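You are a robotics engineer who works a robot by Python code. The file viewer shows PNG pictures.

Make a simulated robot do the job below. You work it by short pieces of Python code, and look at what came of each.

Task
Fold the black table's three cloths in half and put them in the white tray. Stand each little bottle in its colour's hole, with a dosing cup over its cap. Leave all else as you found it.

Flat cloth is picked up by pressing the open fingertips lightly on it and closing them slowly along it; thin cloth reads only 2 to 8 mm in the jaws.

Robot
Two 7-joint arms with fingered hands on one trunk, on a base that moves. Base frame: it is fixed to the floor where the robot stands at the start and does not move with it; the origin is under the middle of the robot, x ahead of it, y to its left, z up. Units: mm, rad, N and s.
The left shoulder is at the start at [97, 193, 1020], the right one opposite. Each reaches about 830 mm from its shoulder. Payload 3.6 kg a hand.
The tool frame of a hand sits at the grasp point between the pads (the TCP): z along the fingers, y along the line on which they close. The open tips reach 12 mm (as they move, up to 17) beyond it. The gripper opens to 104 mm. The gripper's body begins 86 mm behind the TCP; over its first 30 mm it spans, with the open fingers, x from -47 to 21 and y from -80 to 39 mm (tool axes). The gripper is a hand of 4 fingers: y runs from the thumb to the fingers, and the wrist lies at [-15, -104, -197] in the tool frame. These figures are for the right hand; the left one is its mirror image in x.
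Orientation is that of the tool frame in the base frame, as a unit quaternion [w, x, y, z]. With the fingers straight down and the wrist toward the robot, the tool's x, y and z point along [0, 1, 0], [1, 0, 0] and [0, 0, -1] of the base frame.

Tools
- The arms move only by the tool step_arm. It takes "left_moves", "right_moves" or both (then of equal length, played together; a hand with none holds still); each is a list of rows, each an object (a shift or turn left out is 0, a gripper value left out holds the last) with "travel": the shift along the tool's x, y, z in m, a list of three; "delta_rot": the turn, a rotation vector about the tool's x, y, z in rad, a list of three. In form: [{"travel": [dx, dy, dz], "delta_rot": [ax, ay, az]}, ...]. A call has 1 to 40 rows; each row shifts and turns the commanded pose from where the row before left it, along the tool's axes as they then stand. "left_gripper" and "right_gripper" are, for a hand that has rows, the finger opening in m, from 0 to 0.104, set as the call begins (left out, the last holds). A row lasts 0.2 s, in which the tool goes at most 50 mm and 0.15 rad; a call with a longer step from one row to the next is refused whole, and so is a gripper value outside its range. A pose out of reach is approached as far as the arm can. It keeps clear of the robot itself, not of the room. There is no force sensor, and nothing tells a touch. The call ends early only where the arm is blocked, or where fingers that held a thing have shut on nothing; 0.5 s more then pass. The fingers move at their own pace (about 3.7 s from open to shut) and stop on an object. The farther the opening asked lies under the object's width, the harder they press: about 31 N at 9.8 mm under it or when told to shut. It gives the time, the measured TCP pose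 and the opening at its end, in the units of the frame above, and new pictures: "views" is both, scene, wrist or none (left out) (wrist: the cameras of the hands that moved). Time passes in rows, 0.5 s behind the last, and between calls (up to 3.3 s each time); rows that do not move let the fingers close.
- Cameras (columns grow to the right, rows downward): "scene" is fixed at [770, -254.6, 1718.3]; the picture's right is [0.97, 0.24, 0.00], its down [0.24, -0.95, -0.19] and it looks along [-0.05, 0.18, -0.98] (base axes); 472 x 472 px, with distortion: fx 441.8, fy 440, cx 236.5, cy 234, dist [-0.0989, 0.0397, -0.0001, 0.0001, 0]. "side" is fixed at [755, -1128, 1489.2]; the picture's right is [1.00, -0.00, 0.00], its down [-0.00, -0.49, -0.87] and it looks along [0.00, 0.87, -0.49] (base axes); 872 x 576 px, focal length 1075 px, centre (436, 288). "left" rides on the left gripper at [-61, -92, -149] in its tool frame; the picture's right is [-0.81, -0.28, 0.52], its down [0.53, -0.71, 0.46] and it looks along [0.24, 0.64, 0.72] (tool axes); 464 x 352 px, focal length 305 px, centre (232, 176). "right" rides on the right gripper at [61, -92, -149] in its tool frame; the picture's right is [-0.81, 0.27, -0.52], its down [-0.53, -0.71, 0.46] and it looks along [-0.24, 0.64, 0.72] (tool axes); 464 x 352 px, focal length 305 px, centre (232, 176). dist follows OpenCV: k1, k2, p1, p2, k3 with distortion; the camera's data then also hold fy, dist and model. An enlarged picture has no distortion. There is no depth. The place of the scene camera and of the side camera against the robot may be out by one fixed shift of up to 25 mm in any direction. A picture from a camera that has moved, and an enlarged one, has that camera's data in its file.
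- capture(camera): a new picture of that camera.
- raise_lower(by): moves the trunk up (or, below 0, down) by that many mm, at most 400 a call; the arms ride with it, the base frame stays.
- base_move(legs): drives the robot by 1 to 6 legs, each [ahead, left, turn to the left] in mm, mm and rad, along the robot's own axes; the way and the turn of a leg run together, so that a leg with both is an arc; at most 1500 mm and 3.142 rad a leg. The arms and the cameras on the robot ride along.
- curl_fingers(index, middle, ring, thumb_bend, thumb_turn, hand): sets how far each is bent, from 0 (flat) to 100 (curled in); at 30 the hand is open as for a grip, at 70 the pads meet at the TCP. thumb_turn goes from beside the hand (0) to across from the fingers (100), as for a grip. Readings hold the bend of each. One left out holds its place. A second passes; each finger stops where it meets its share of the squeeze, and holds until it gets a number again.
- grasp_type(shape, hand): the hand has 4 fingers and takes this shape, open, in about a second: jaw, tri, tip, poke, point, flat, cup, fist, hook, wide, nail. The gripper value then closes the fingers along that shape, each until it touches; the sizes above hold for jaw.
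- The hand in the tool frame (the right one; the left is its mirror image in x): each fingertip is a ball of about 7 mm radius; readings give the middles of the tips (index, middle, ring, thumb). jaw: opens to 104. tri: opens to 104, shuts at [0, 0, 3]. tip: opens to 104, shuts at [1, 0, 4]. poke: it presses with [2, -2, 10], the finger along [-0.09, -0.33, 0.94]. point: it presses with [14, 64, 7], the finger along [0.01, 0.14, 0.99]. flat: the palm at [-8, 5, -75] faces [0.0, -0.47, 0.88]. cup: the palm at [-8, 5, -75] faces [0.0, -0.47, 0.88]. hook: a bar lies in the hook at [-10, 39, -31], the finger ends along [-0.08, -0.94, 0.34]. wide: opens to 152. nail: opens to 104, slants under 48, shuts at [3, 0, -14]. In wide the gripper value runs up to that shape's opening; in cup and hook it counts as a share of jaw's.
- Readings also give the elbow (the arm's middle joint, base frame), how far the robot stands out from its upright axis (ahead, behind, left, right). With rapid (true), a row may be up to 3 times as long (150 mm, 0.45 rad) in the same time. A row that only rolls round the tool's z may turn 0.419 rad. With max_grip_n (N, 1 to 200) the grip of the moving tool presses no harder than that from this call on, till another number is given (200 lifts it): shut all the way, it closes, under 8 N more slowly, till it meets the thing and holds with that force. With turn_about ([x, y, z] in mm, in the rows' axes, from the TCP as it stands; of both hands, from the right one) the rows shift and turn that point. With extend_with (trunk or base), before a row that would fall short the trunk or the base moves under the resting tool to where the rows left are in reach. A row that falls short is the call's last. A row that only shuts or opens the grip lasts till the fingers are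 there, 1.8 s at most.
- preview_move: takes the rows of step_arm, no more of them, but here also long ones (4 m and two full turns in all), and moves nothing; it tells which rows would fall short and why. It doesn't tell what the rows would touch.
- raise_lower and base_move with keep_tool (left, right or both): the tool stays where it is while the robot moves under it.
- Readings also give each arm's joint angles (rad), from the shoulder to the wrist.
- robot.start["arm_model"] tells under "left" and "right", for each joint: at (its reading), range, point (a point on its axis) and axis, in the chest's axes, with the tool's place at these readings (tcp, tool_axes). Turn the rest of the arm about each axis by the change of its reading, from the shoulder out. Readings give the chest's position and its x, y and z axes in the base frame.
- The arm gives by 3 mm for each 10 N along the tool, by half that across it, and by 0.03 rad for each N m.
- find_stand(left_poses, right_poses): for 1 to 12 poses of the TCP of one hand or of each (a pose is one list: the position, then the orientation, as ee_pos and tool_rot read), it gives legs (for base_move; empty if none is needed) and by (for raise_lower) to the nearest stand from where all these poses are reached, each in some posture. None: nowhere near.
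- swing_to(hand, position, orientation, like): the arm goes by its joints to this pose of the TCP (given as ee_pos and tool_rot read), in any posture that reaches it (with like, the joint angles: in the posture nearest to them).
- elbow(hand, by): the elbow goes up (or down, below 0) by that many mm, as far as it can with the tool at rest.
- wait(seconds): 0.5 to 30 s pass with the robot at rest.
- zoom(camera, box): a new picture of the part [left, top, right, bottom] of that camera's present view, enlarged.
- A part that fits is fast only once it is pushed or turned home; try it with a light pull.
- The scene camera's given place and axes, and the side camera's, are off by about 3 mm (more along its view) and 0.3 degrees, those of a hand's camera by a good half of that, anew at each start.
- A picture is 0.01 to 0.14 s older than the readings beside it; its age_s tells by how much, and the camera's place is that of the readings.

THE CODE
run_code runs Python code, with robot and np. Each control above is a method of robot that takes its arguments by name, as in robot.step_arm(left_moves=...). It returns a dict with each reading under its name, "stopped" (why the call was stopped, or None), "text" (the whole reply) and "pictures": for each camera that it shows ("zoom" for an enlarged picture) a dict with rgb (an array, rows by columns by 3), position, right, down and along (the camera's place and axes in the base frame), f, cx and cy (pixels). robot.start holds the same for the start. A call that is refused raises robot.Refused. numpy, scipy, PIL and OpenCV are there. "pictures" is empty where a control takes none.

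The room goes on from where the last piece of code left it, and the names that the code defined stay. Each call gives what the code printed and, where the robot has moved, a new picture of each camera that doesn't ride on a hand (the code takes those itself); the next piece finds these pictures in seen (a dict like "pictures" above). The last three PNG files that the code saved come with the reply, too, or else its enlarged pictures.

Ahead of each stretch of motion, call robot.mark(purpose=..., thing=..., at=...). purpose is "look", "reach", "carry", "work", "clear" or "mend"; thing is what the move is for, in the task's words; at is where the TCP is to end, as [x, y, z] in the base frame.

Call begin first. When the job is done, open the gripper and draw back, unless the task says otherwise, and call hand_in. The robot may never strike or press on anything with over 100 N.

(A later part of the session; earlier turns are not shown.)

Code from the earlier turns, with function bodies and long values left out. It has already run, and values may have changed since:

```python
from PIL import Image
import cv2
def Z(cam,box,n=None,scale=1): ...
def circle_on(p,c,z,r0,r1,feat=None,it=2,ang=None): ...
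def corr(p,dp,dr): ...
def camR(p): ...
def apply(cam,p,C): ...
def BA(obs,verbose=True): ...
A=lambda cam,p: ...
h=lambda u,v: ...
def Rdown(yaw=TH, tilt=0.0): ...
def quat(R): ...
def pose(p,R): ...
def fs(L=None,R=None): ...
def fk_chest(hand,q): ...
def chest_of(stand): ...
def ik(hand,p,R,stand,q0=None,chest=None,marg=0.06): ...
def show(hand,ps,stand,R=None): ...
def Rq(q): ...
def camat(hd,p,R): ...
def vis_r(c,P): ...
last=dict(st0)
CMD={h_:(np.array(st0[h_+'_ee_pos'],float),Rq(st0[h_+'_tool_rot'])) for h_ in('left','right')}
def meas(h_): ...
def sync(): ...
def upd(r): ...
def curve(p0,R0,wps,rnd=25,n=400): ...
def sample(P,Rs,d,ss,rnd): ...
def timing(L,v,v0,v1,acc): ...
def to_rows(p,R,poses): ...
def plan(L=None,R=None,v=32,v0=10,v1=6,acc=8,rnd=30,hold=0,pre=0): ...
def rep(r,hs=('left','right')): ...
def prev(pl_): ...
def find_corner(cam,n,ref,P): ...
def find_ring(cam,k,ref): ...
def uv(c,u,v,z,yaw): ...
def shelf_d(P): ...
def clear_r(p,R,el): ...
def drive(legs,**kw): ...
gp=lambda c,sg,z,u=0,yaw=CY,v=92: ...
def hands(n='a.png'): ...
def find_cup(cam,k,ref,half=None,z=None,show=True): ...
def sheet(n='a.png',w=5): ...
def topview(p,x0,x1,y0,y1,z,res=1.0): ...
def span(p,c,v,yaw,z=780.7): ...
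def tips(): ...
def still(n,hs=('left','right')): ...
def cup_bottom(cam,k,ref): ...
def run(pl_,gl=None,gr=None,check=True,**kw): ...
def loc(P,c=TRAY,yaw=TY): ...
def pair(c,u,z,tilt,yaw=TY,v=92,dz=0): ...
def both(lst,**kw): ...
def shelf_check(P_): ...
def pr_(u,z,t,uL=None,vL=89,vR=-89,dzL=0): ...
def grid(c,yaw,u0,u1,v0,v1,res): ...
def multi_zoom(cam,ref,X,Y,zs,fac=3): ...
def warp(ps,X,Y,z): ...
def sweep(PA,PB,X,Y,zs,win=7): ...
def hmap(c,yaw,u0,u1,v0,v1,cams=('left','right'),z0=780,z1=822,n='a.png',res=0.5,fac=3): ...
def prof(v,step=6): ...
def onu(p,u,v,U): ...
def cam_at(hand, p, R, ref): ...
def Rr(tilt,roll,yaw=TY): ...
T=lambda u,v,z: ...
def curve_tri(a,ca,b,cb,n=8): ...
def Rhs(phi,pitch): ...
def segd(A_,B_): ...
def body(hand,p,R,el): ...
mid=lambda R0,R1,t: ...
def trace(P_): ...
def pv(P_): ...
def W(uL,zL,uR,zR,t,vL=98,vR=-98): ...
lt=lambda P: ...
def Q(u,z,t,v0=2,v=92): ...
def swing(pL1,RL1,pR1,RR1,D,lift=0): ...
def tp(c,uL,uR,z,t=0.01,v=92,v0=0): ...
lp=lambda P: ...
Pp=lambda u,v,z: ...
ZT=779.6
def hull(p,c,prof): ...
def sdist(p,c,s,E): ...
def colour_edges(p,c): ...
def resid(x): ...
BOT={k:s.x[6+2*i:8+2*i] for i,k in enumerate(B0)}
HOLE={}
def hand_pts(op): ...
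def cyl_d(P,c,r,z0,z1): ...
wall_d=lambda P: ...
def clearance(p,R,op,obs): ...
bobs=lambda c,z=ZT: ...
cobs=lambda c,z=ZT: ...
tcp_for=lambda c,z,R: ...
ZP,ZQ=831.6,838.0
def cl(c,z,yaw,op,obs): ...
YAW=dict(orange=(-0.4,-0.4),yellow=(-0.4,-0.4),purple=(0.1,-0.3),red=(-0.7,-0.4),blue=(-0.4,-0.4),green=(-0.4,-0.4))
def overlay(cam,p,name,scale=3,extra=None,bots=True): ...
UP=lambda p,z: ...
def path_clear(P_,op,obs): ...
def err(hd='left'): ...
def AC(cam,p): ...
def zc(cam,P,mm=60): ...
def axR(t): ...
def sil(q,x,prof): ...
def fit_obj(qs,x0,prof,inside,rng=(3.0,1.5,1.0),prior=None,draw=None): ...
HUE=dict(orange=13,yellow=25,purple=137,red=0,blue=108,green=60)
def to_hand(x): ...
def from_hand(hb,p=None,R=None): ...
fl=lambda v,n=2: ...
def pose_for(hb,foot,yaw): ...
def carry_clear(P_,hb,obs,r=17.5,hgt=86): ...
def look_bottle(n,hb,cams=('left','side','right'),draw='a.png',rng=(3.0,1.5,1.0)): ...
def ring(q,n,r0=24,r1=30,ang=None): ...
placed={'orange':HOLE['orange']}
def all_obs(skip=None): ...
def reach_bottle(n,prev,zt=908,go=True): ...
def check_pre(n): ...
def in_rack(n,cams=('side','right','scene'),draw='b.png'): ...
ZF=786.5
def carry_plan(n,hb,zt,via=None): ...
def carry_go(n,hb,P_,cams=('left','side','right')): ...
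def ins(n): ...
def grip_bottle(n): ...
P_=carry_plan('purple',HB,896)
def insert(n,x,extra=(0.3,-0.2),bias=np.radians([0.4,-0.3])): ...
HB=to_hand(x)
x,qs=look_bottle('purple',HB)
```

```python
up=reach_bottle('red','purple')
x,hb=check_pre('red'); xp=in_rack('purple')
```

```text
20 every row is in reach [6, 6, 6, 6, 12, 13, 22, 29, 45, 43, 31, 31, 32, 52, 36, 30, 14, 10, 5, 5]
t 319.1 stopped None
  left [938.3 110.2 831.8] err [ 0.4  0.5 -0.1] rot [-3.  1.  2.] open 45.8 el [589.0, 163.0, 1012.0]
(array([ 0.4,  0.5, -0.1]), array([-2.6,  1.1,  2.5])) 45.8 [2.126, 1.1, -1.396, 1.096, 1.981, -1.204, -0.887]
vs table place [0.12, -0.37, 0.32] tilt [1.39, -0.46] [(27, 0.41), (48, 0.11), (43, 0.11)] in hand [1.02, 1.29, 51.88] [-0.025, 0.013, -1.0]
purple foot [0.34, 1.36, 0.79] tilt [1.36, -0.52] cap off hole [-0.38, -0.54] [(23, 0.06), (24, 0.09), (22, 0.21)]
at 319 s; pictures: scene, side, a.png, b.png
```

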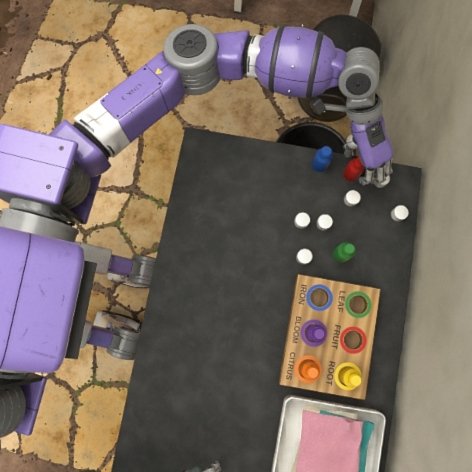

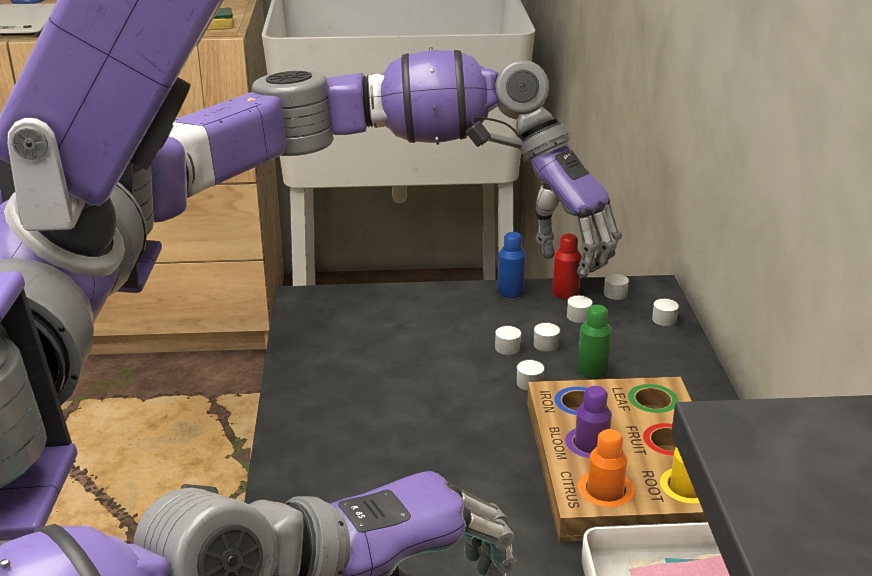

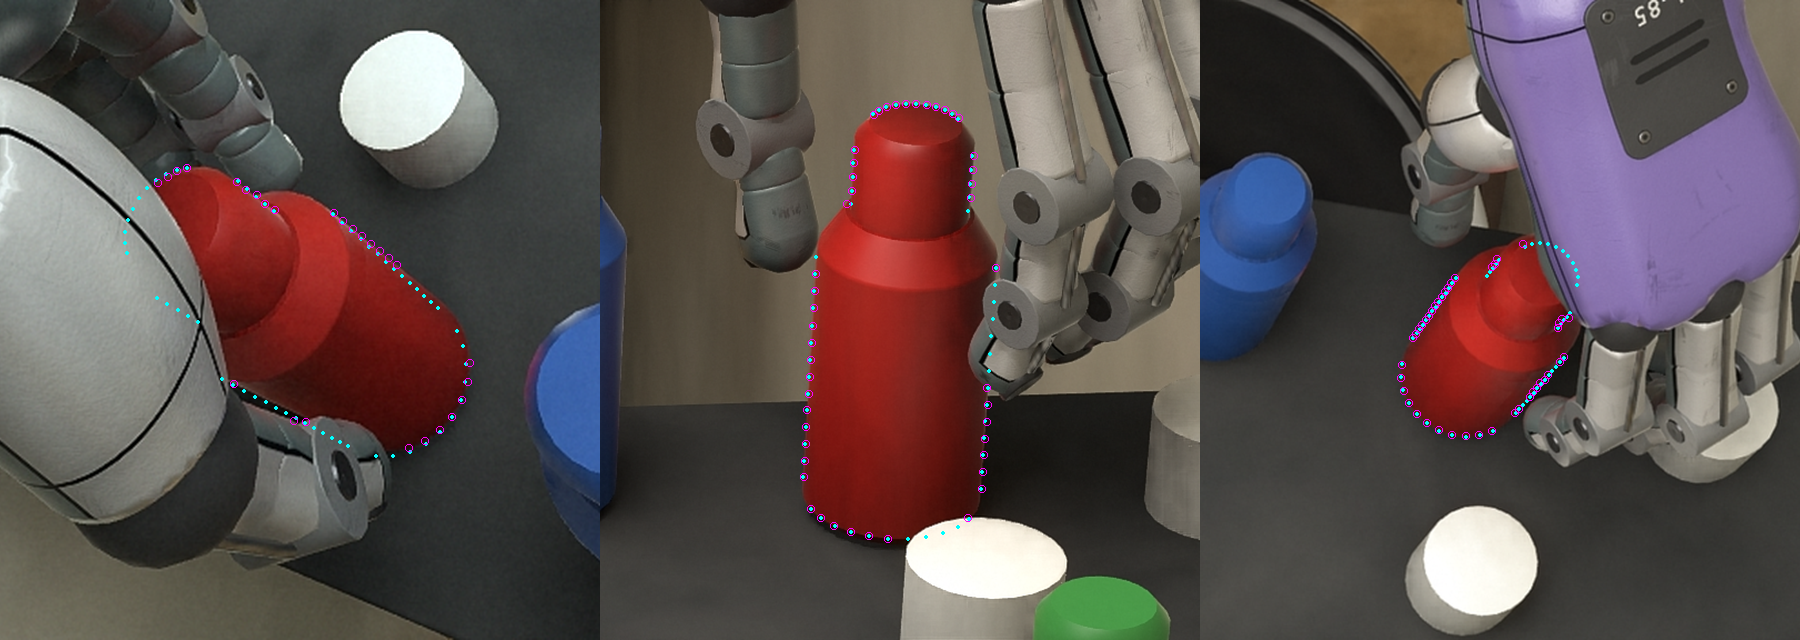

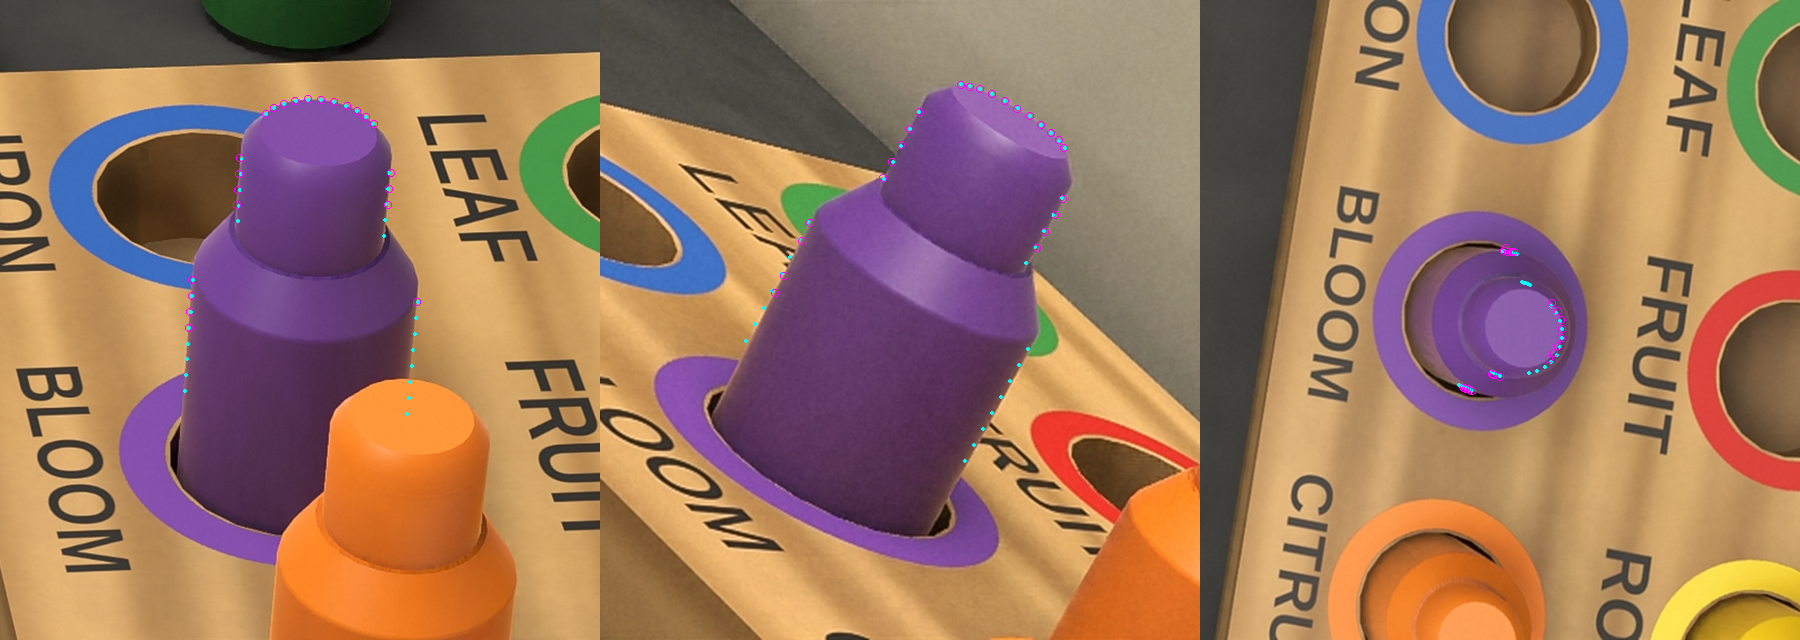

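```python
HB=grip_bottle('red'); HB=(np.array([0.7,1.0,HB[0][2]]),HB[1]); P_=carry_plan('red',HB,934)
assert min(carry_clear(P_,HB,all_obs('red')))>=10 and min(path_clear(P_,31,all_obs('red')))>=10
x=carry_go('red',HB,P_)
```

```text
gripped 29.8 [[-6.5, 24.0, 3.6], [11.2, 22.0, 3.2], [27.6, 17.9, 0.0], [0.7, -21.0, 2.7]] (array([0.4, 0.4, 0. ]), array([-2.6,  1.1,  2.5]))
18 every row is in reach 
 bottle [25, 25, 25, 35, 38, 47, 65, 49, 20, 16, 16, 31, 64, 51, 43, 36, 36, 36] 
 hand [26, 29, 32, 38, 50, 67, 81, 73, 61, 58, 58, 63, 60, 55, 52, 41, 36, 35]
t 324.5 stopped None
  left [1004.9 -241.2  870.4] err [ 0.3  0.6 -0.4] rot [ 1. -1. -5.] open 27.5 el [710.0, 21.0, 1052.0]
(array([ 0.3,  0.6, -0.4]), array([ 1.1, -1.3, -4.7])) [[-6.4, 24.7, 4.2], [10.9, 20.1, 3.2], [27.6, 17.9, 0.0], [0.3, -20.3, 3.2]] 27.5
moved in hand [0.18, -2.58, -6.33] tilt [2.28, -1.21] [(32, 0.14), (41, 0.12), (42, 0.11)] | off hole [0.21, -2.36] foot z 811.8
left ([0.23, -0.83], 27.0, 0.02)
side ([-0.84, 0.1], 26.4, 0.48)
right ([0.01, 0.58], 26.4, 0.66)
at 324 s; pictures: scene, side, a.png
```

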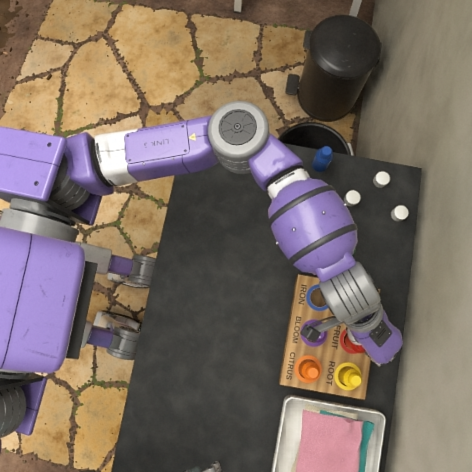

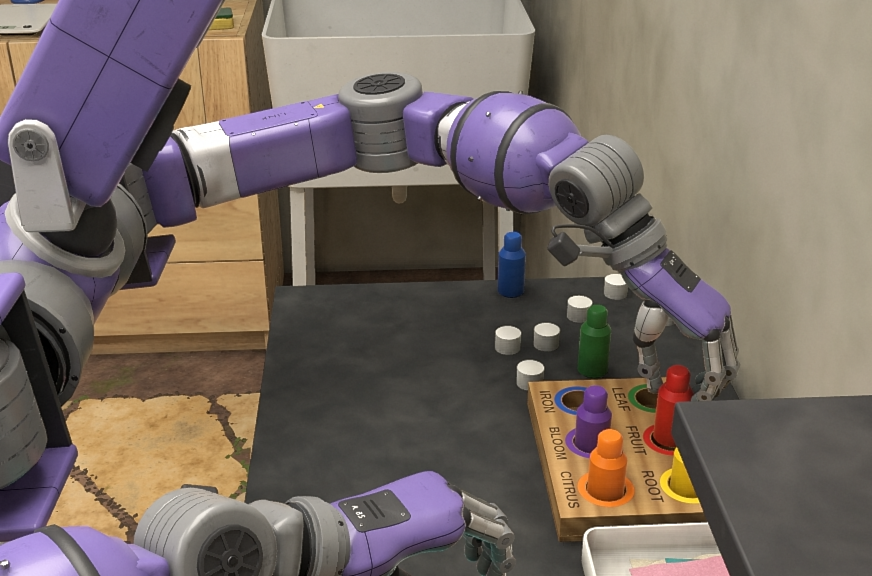

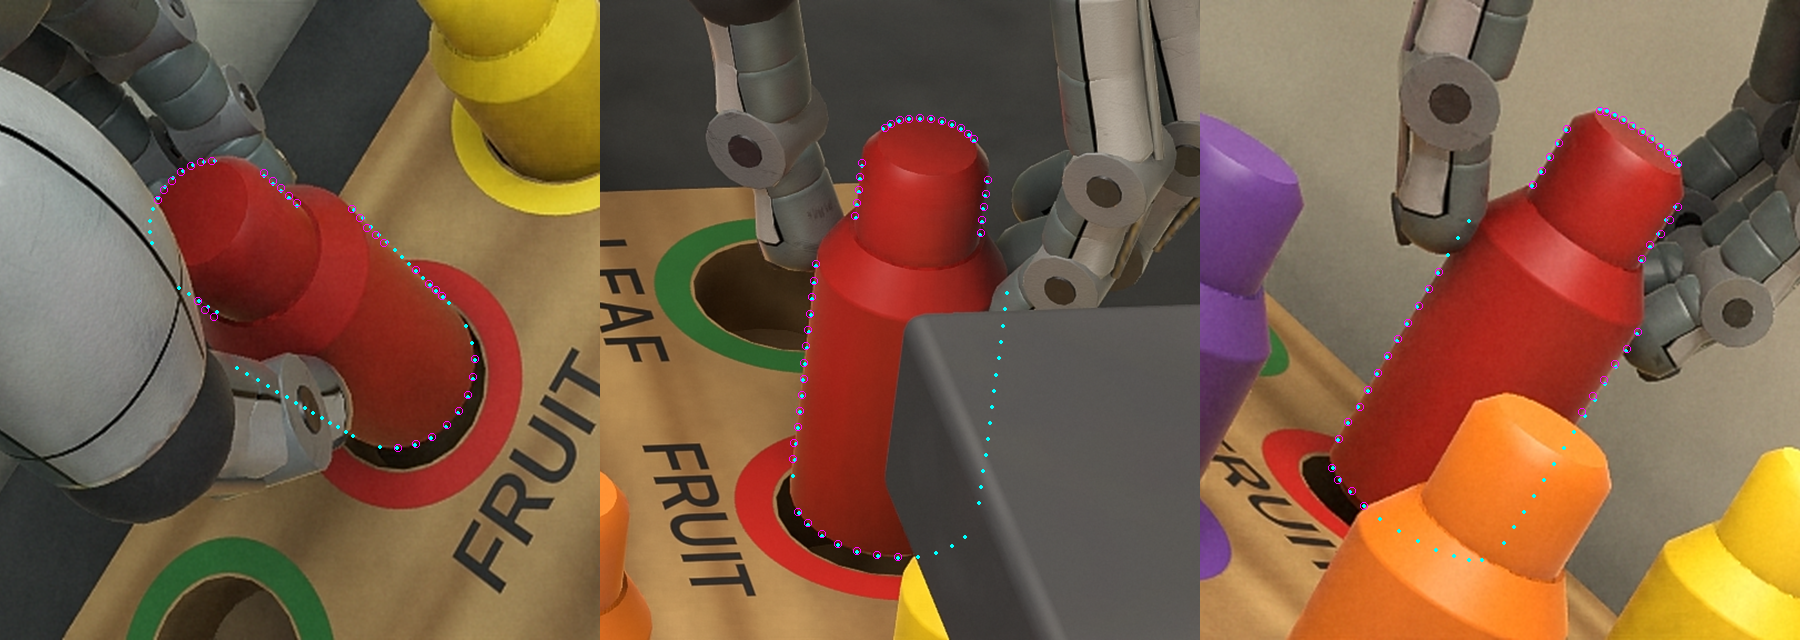

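```python
HB=to_hand(x); print(fl(HB[0]),fl(HB[1],3))
def insert(n,x,extra=(0.3,-0.2),bias=np.radians([0.5,-0.3]),ts=(0.1,0.28,0.5,0.73,0.91,1.0)):
    p,R=CMD['left']; foot=x[:3]+(p-meas('left')[0]); d=np.r_[HOLE[n]-x[:2]+extra,0]; dz=ZF+0.3-x[2]
    Q=axR(-(x[3:5]-bias))
    r=run({'left':[(foot+Q@(p-foot)+d+[0,0,dz*t],Q@R) for t in ts]}); print(err(),last['left_fingertips'],last['left_opening']); return r
r=insert('red',x,ts=(0.02,0.15,0.38,0.65,0.88,1.0))
x,qs=look_bottle('red',HB)
```

```text
[-1.47, 2.39, 58.64] [-0.046, 0.002, -0.999]
t 326.0 stopped None
  left [1006.2 -237.4  845.9] err [0.5 0.4 0.2] rot [ 2. -5. -7.] open 27.5 el [709.0, 26.0, 1036.0]
(array([0.5, 0.4, 0.2]), array([ 1.6, -5.1, -7.4])) [[-6.4, 24.7, 4.2], [10.9, 20.1, 3.2], [27.6, 17.9, 0.0], [0.3, -20.3, 3.2]] 27.5
moved in hand [-2.09, -1.92, 0.22] tilt [-0.89, 1.09] [(26, 0.11), (26, 0.12), (29, 0.07)] | off hole [-1.3, -2.26] foot z 787.6
at 326 s; pictures: scene, side, a.png
```

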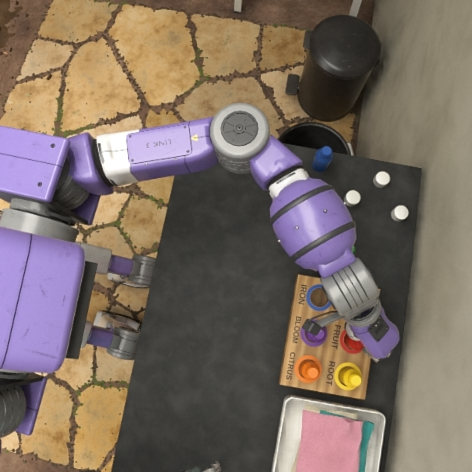

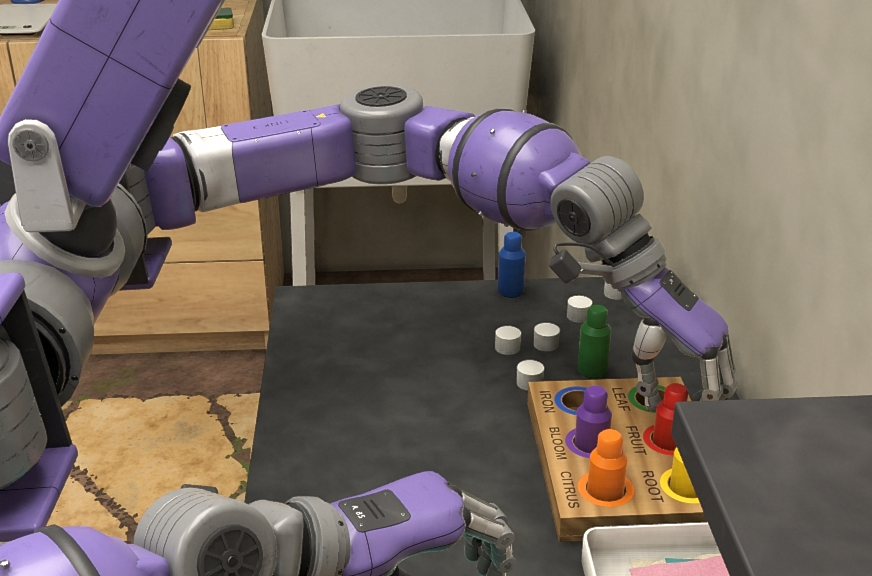

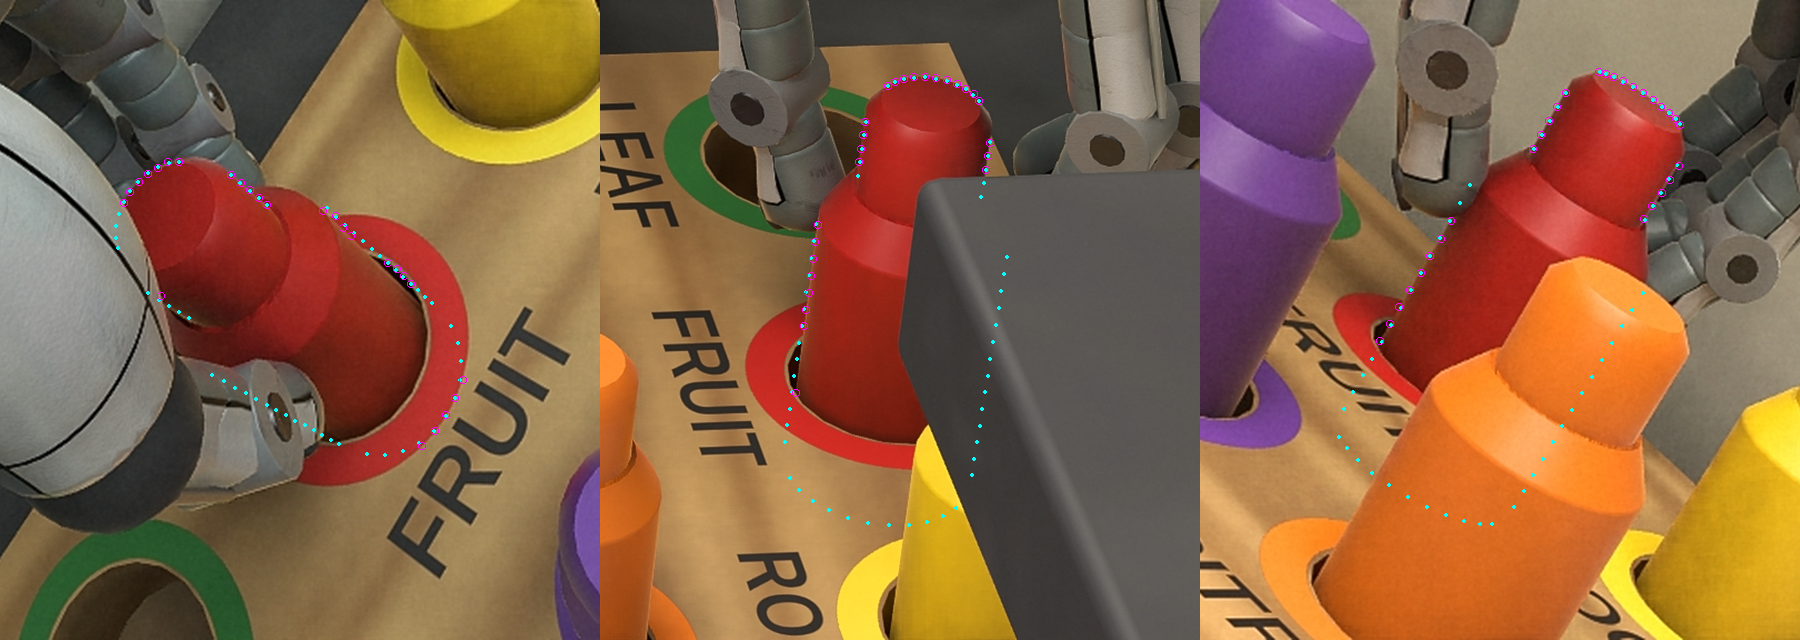

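```python
placed['red']=HOLE['red']; ZP=828.0; OFF=np.array([1.9,1.0,0]); YAW['blue']=(-0.45,-0.4)
up=reach_bottle('blue','red',zt=910,go=False)
assert min(path_clear(up,45,all_obs())[6:-5])>=15
up=reach_bottle('blue','red',zt=910)
x,hb=check_pre('blue'); xr=in_rack('red')
```

```text
21 every row is in reach [3, 3, 3, 5, 9, 13, 22, 27, 44, 40, 35, 33, 35, 56, 43, 35, 22, 11, 5, 5, 5]
21 every row is in reach [3, 3, 3, 5, 9, 13, 22, 27, 44, 40, 35, 33, 35, 56, 43, 35, 22, 11, 5, 5, 5]
t 331.6 stopped None
  left [866.5 114.2 827.7] err [ 0.7  0.7 -0.6] rot [ 2.  1. -1.] open 45.8 el [492.0, 203.0, 1019.0]
(array([ 0.7,  0.7, -0.6]), array([ 1.7,  1.1, -0.8])) 45.8 [2.173, 1.442, -1.51, 1.651, 1.747, -0.97, -0.3]
vs table place [-0.02, -1.24, 0.21] tilt [0.29, -0.11] [(32, 0.11), (53, 0.16), (44, 0.14)] in hand [0.41, 1.41, 47.88] [-0.004, -0.001, -1.0]
red foot [0.82, 0.15, 0.62] tilt [0.3, -0.46] cap off hole [0.17, -0.27] [(27, 0.07), (29, 0.29), (34, 0.15)]
at 332 s; pictures: scene, side, a.png, b.png
```

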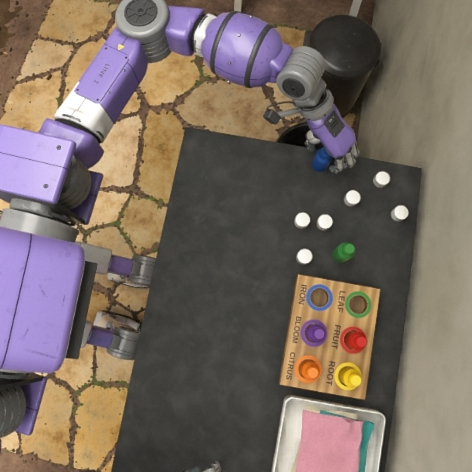

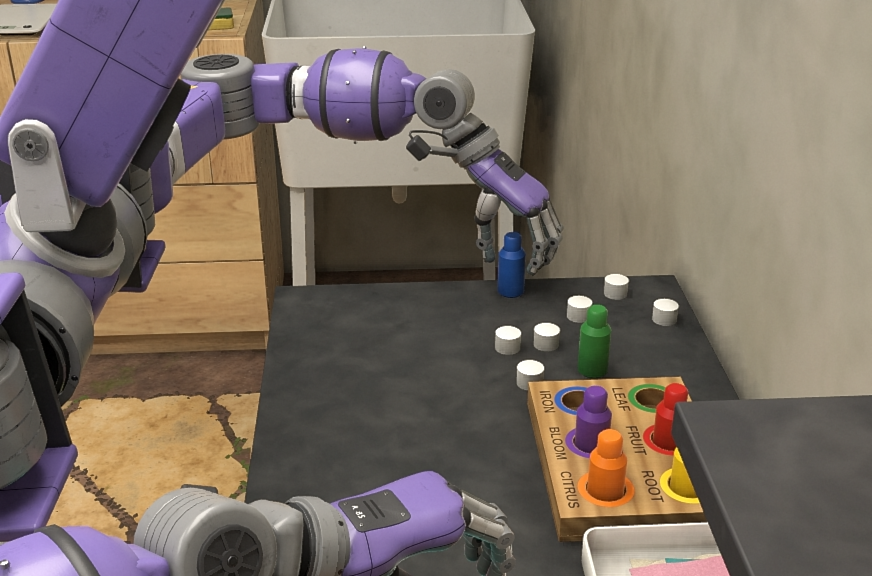

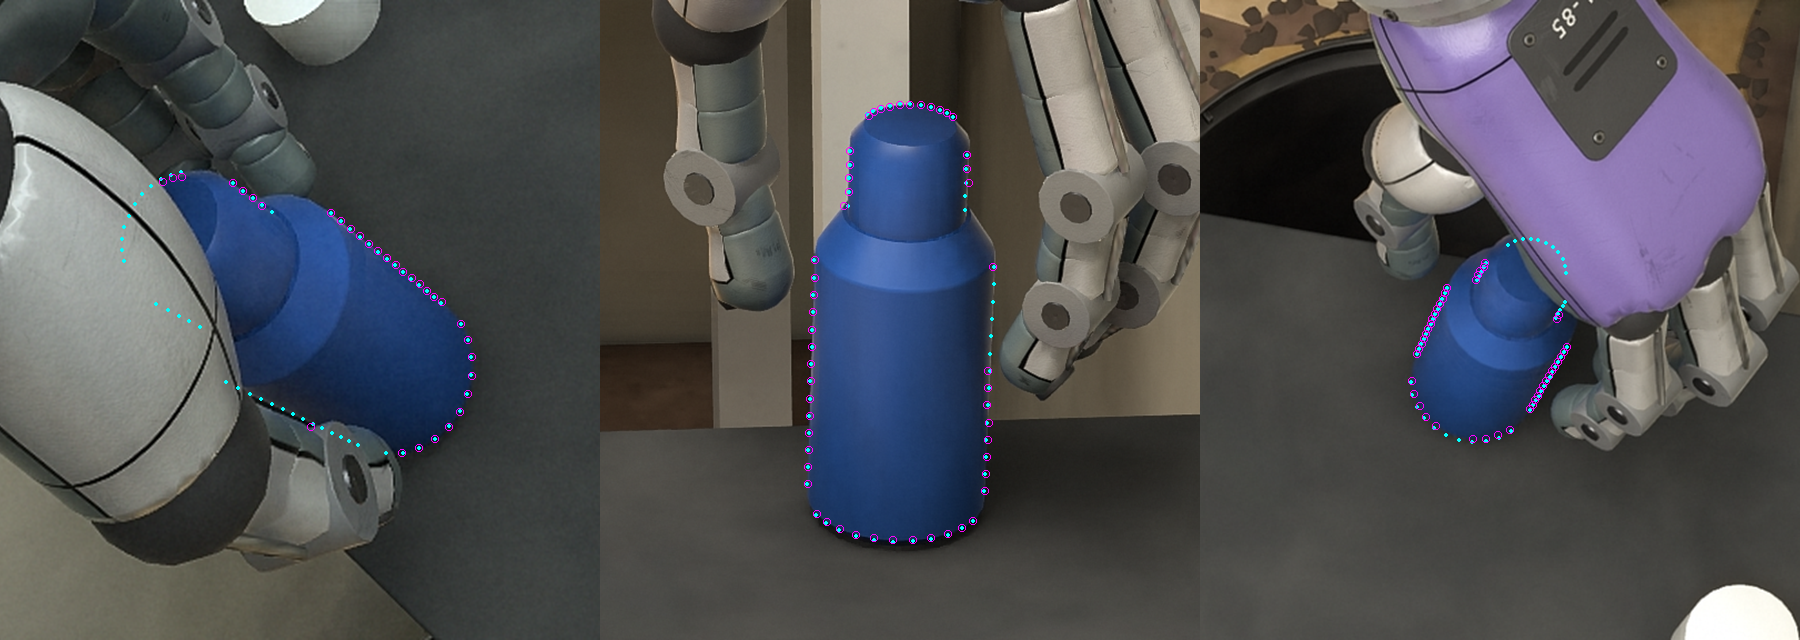

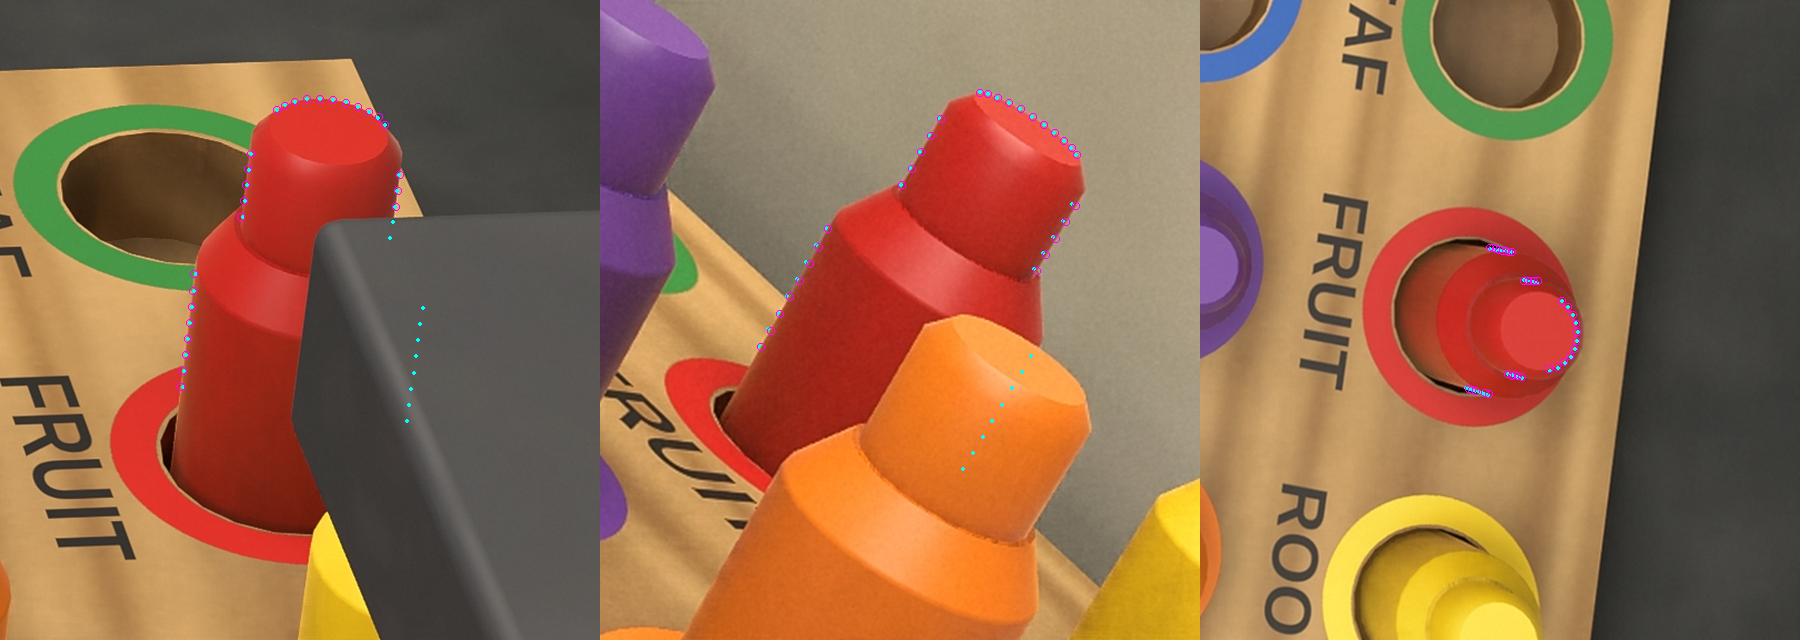

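```python
def grip_bottle(n,hb0,want=1.9):
    p,R=CMD['left']; p=p+R@np.array([np.clip(hb0[0][0]-want,-2,2),0,0])
    r=run({'left':[(p,R)]*3},gl=20,max_grip_n=15,quiet=True); print('gripped',last['left_opening'],last['left_fingertips'],err())
    assert 24.5<last['left_opening']<32
    p,R=meas('left'); return np.array([1.3,1.0,p[2]-ZT]),R.T@np.array([0,0,1.])
HB=grip_bottle('blue',hb); P_=carry_plan('blue',HB,904,via=[888,-70])
assert min(carry_clear(P_,HB,all_obs('blue')))>=10 and min(path_clear(P_,31,all_obs('blue')))>=10
x=carry_go('blue',HB,P_)
```

```text
gripped 28.5 [[-8.0, 21.4, 3.7], [11.0, 21.2, 3.5], [27.9, 17.1, 0.3], [-0.4, -19.9, 1.6]] (array([ 0.6,  0.9, -0.9]), array([ 1.7,  1.1, -0.8]))
15 every row is in reach 
 bottle [70, 70, 70, 74, 79, 68, 55, 52, 33, 27, 30, 46, 37, 36, 36] 
 hand [59, 65, 75, 88, 101, 98, 80, 54, 38, 33, 34, 50, 41, 37, 35]
t 334.6 stopped stopped in row 8 (left hand): the held thing left the tool; the commanded pose is now the measured one
  left [878.3  11.1 903.6] err [-42.3 186.3  37.3] rot [  0.  -0. -39.] open 19.2 el [535.0, 190.0, 1039.0]
clock: 334.6
left_ee_pos: [878.3, 11.1, 903.6]
left_tool_rot: [-0.001, 0.844, 0.536, 0.0]
left_opening: 19.2
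left_shape: jaw
left_bend: [63.0, 63.0, 63.0, 62.0, 100.0]
left_fingertips: [[-5.3, 16.7, 4.5], [11.3, 15.6, 4.1], [28.2, 18.2, 0.1], [0.4, -16.8, 3.5]]
left_joint angles: [2.342, 1.292, -1.47, 1.827, 1.595, -1.14, 0.112]
left_elbow: [535.0, 190.0, 1039.0]
right_ee_pos: [780.2, -524.2, 899.7]
right_tool_rot: [0.124, 0.486, 0.838, 0.214]
right_opening: 28.5
right_shape: jaw
right_bend: [59.0, 59.0, 60.0, 59.0, 100.0]
right_fingertips: [[5.8, 21.5, 4.2], [-11.0, 20.7, 4.6], [-27.4, 21.2, 0.3], [-0.2, -22.0, 2.6]]
right_joint angles: [2.297, 1.778, -1.639, 2.501, -1.983, 0.492, -2.684]
right_elbow: [392.0, -800.0, 1016.0]
left joints allow a turn about the tool's z of: [2.269, -3.142]
trunk travel left (down, up): [-249.0, 288.0]
robot x, y, heading: [327.9, -294.8, 0.005]
stands out: [620.0, 290.0, 550.0, 570.0]
chest position: [408.6, -295.6, 1033.1]
chest axes: [[0.8004, 0.004, -0.5994], [-0.005, 1.0, 0.0], [0.5994, 0.003, 0.8004]]
stopped in row 8 (left hand): the held thing left the tool; the commanded pose is now the measured one
resync left
(array([0., 0., 0.]), array([0., 0., 0.])) [[-5.3, 16.7, 4.5], [11.3, 15.6, 4.1], [28.2, 18.2, 0.1], [0.4, -16.8, 3.5]] 19.2
Traceback (most recent call last):
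  File "code169", line 14, in carry_go
    x,qs=look_bottle(n,hb,cams)
         ~~~~~~~~~~~^^^^^^^^^^^
  File "code165", line 8, in look_bottle
    x,info=fit_obj(qs,x0,BPROF,ins(n),draw=draw,rng=rng); print('moved in hand',fl(x[:3]-x0[:3]),'tilt',fl(np.degrees(x[3:])),info,'| off hole',fl(x[:2]-HOLE[n]),'foot z',round(x[2],1))
           ~~~~~~~^^^^^^^^^^^^^^^^^^^^^^^^^^^^^^^^^^^^^^
  File "code162", line 49, in fit_obj
    s_=least_squares(f,x,loss='cauchy',f_scale=0.25,x_scale=[1,1,1,.02,.02]); x=s_.x
  File "code162", line 48, in <lambda>
    f=lambda y:np.r_[((Pp@axR(y[3:5]).T+y[:3]-Ee)*Nn).sum(1),(y-np.array(x0))*prior]
                       ~~^~~~~~~~~~~~~~
ValueError: matmul: Input operand 1 has a mismatch in its core dimension 0, with gufunc signature (n?,k),(k,m?)->(n?,m?) (size 3 is different from 0)
at 335 s; pictures: scene, side, 1062_zoom.png, 1063_zoom.png, 1065_zoom.png
```

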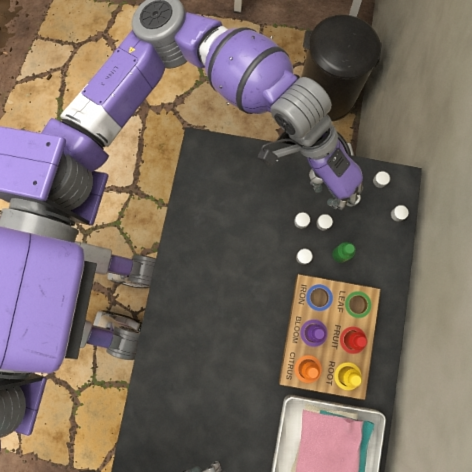

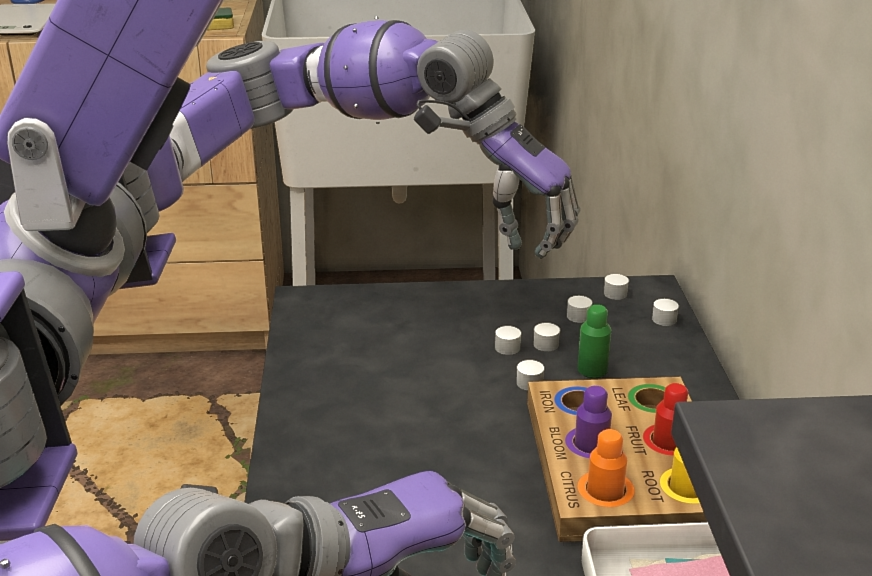

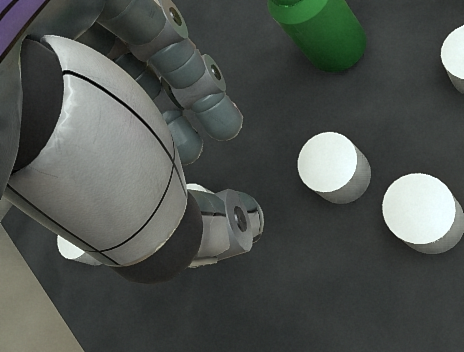

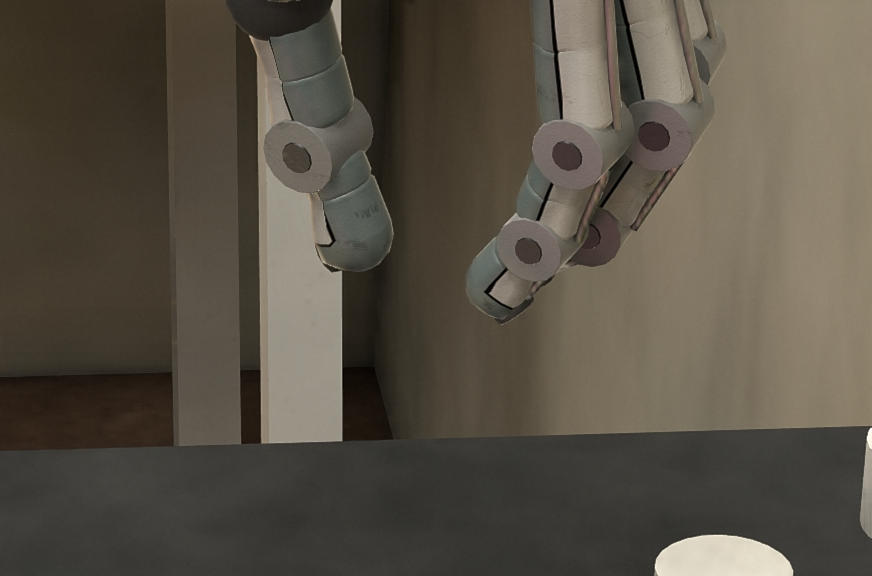

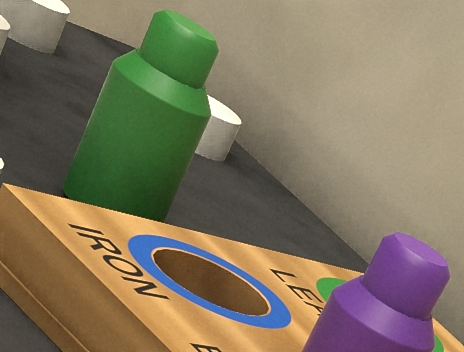

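```python
s=Z('scene',[220,0,440,220],'a.png',scale=2.5)
d=Z('side',[250,120,700,420],'b.png',scale=1.6)
a=robot.capture(camera='left')['pictures']['left']; b=robot.capture(camera='right')['pictures']['right']
sc=robot.capture(camera='scene')['pictures']['scene']
W_=Image.new('RGB',(1872,1408)); W_.paste(Image.fromarray(sc['rgb']).resize((944,944),Image.LANCZOS),(0,0)); W_.paste(Image.fromarray(a['rgb']).resize((928,704),Image.LANCZOS),(944,0)); W_.paste(Image.fromarray(b['rgb']).resize((928,704),Image.LANCZOS),(944,704)); W_.save('c.png')
```

```text
at 335 s; pictures: a.png, b.png, c.png
```

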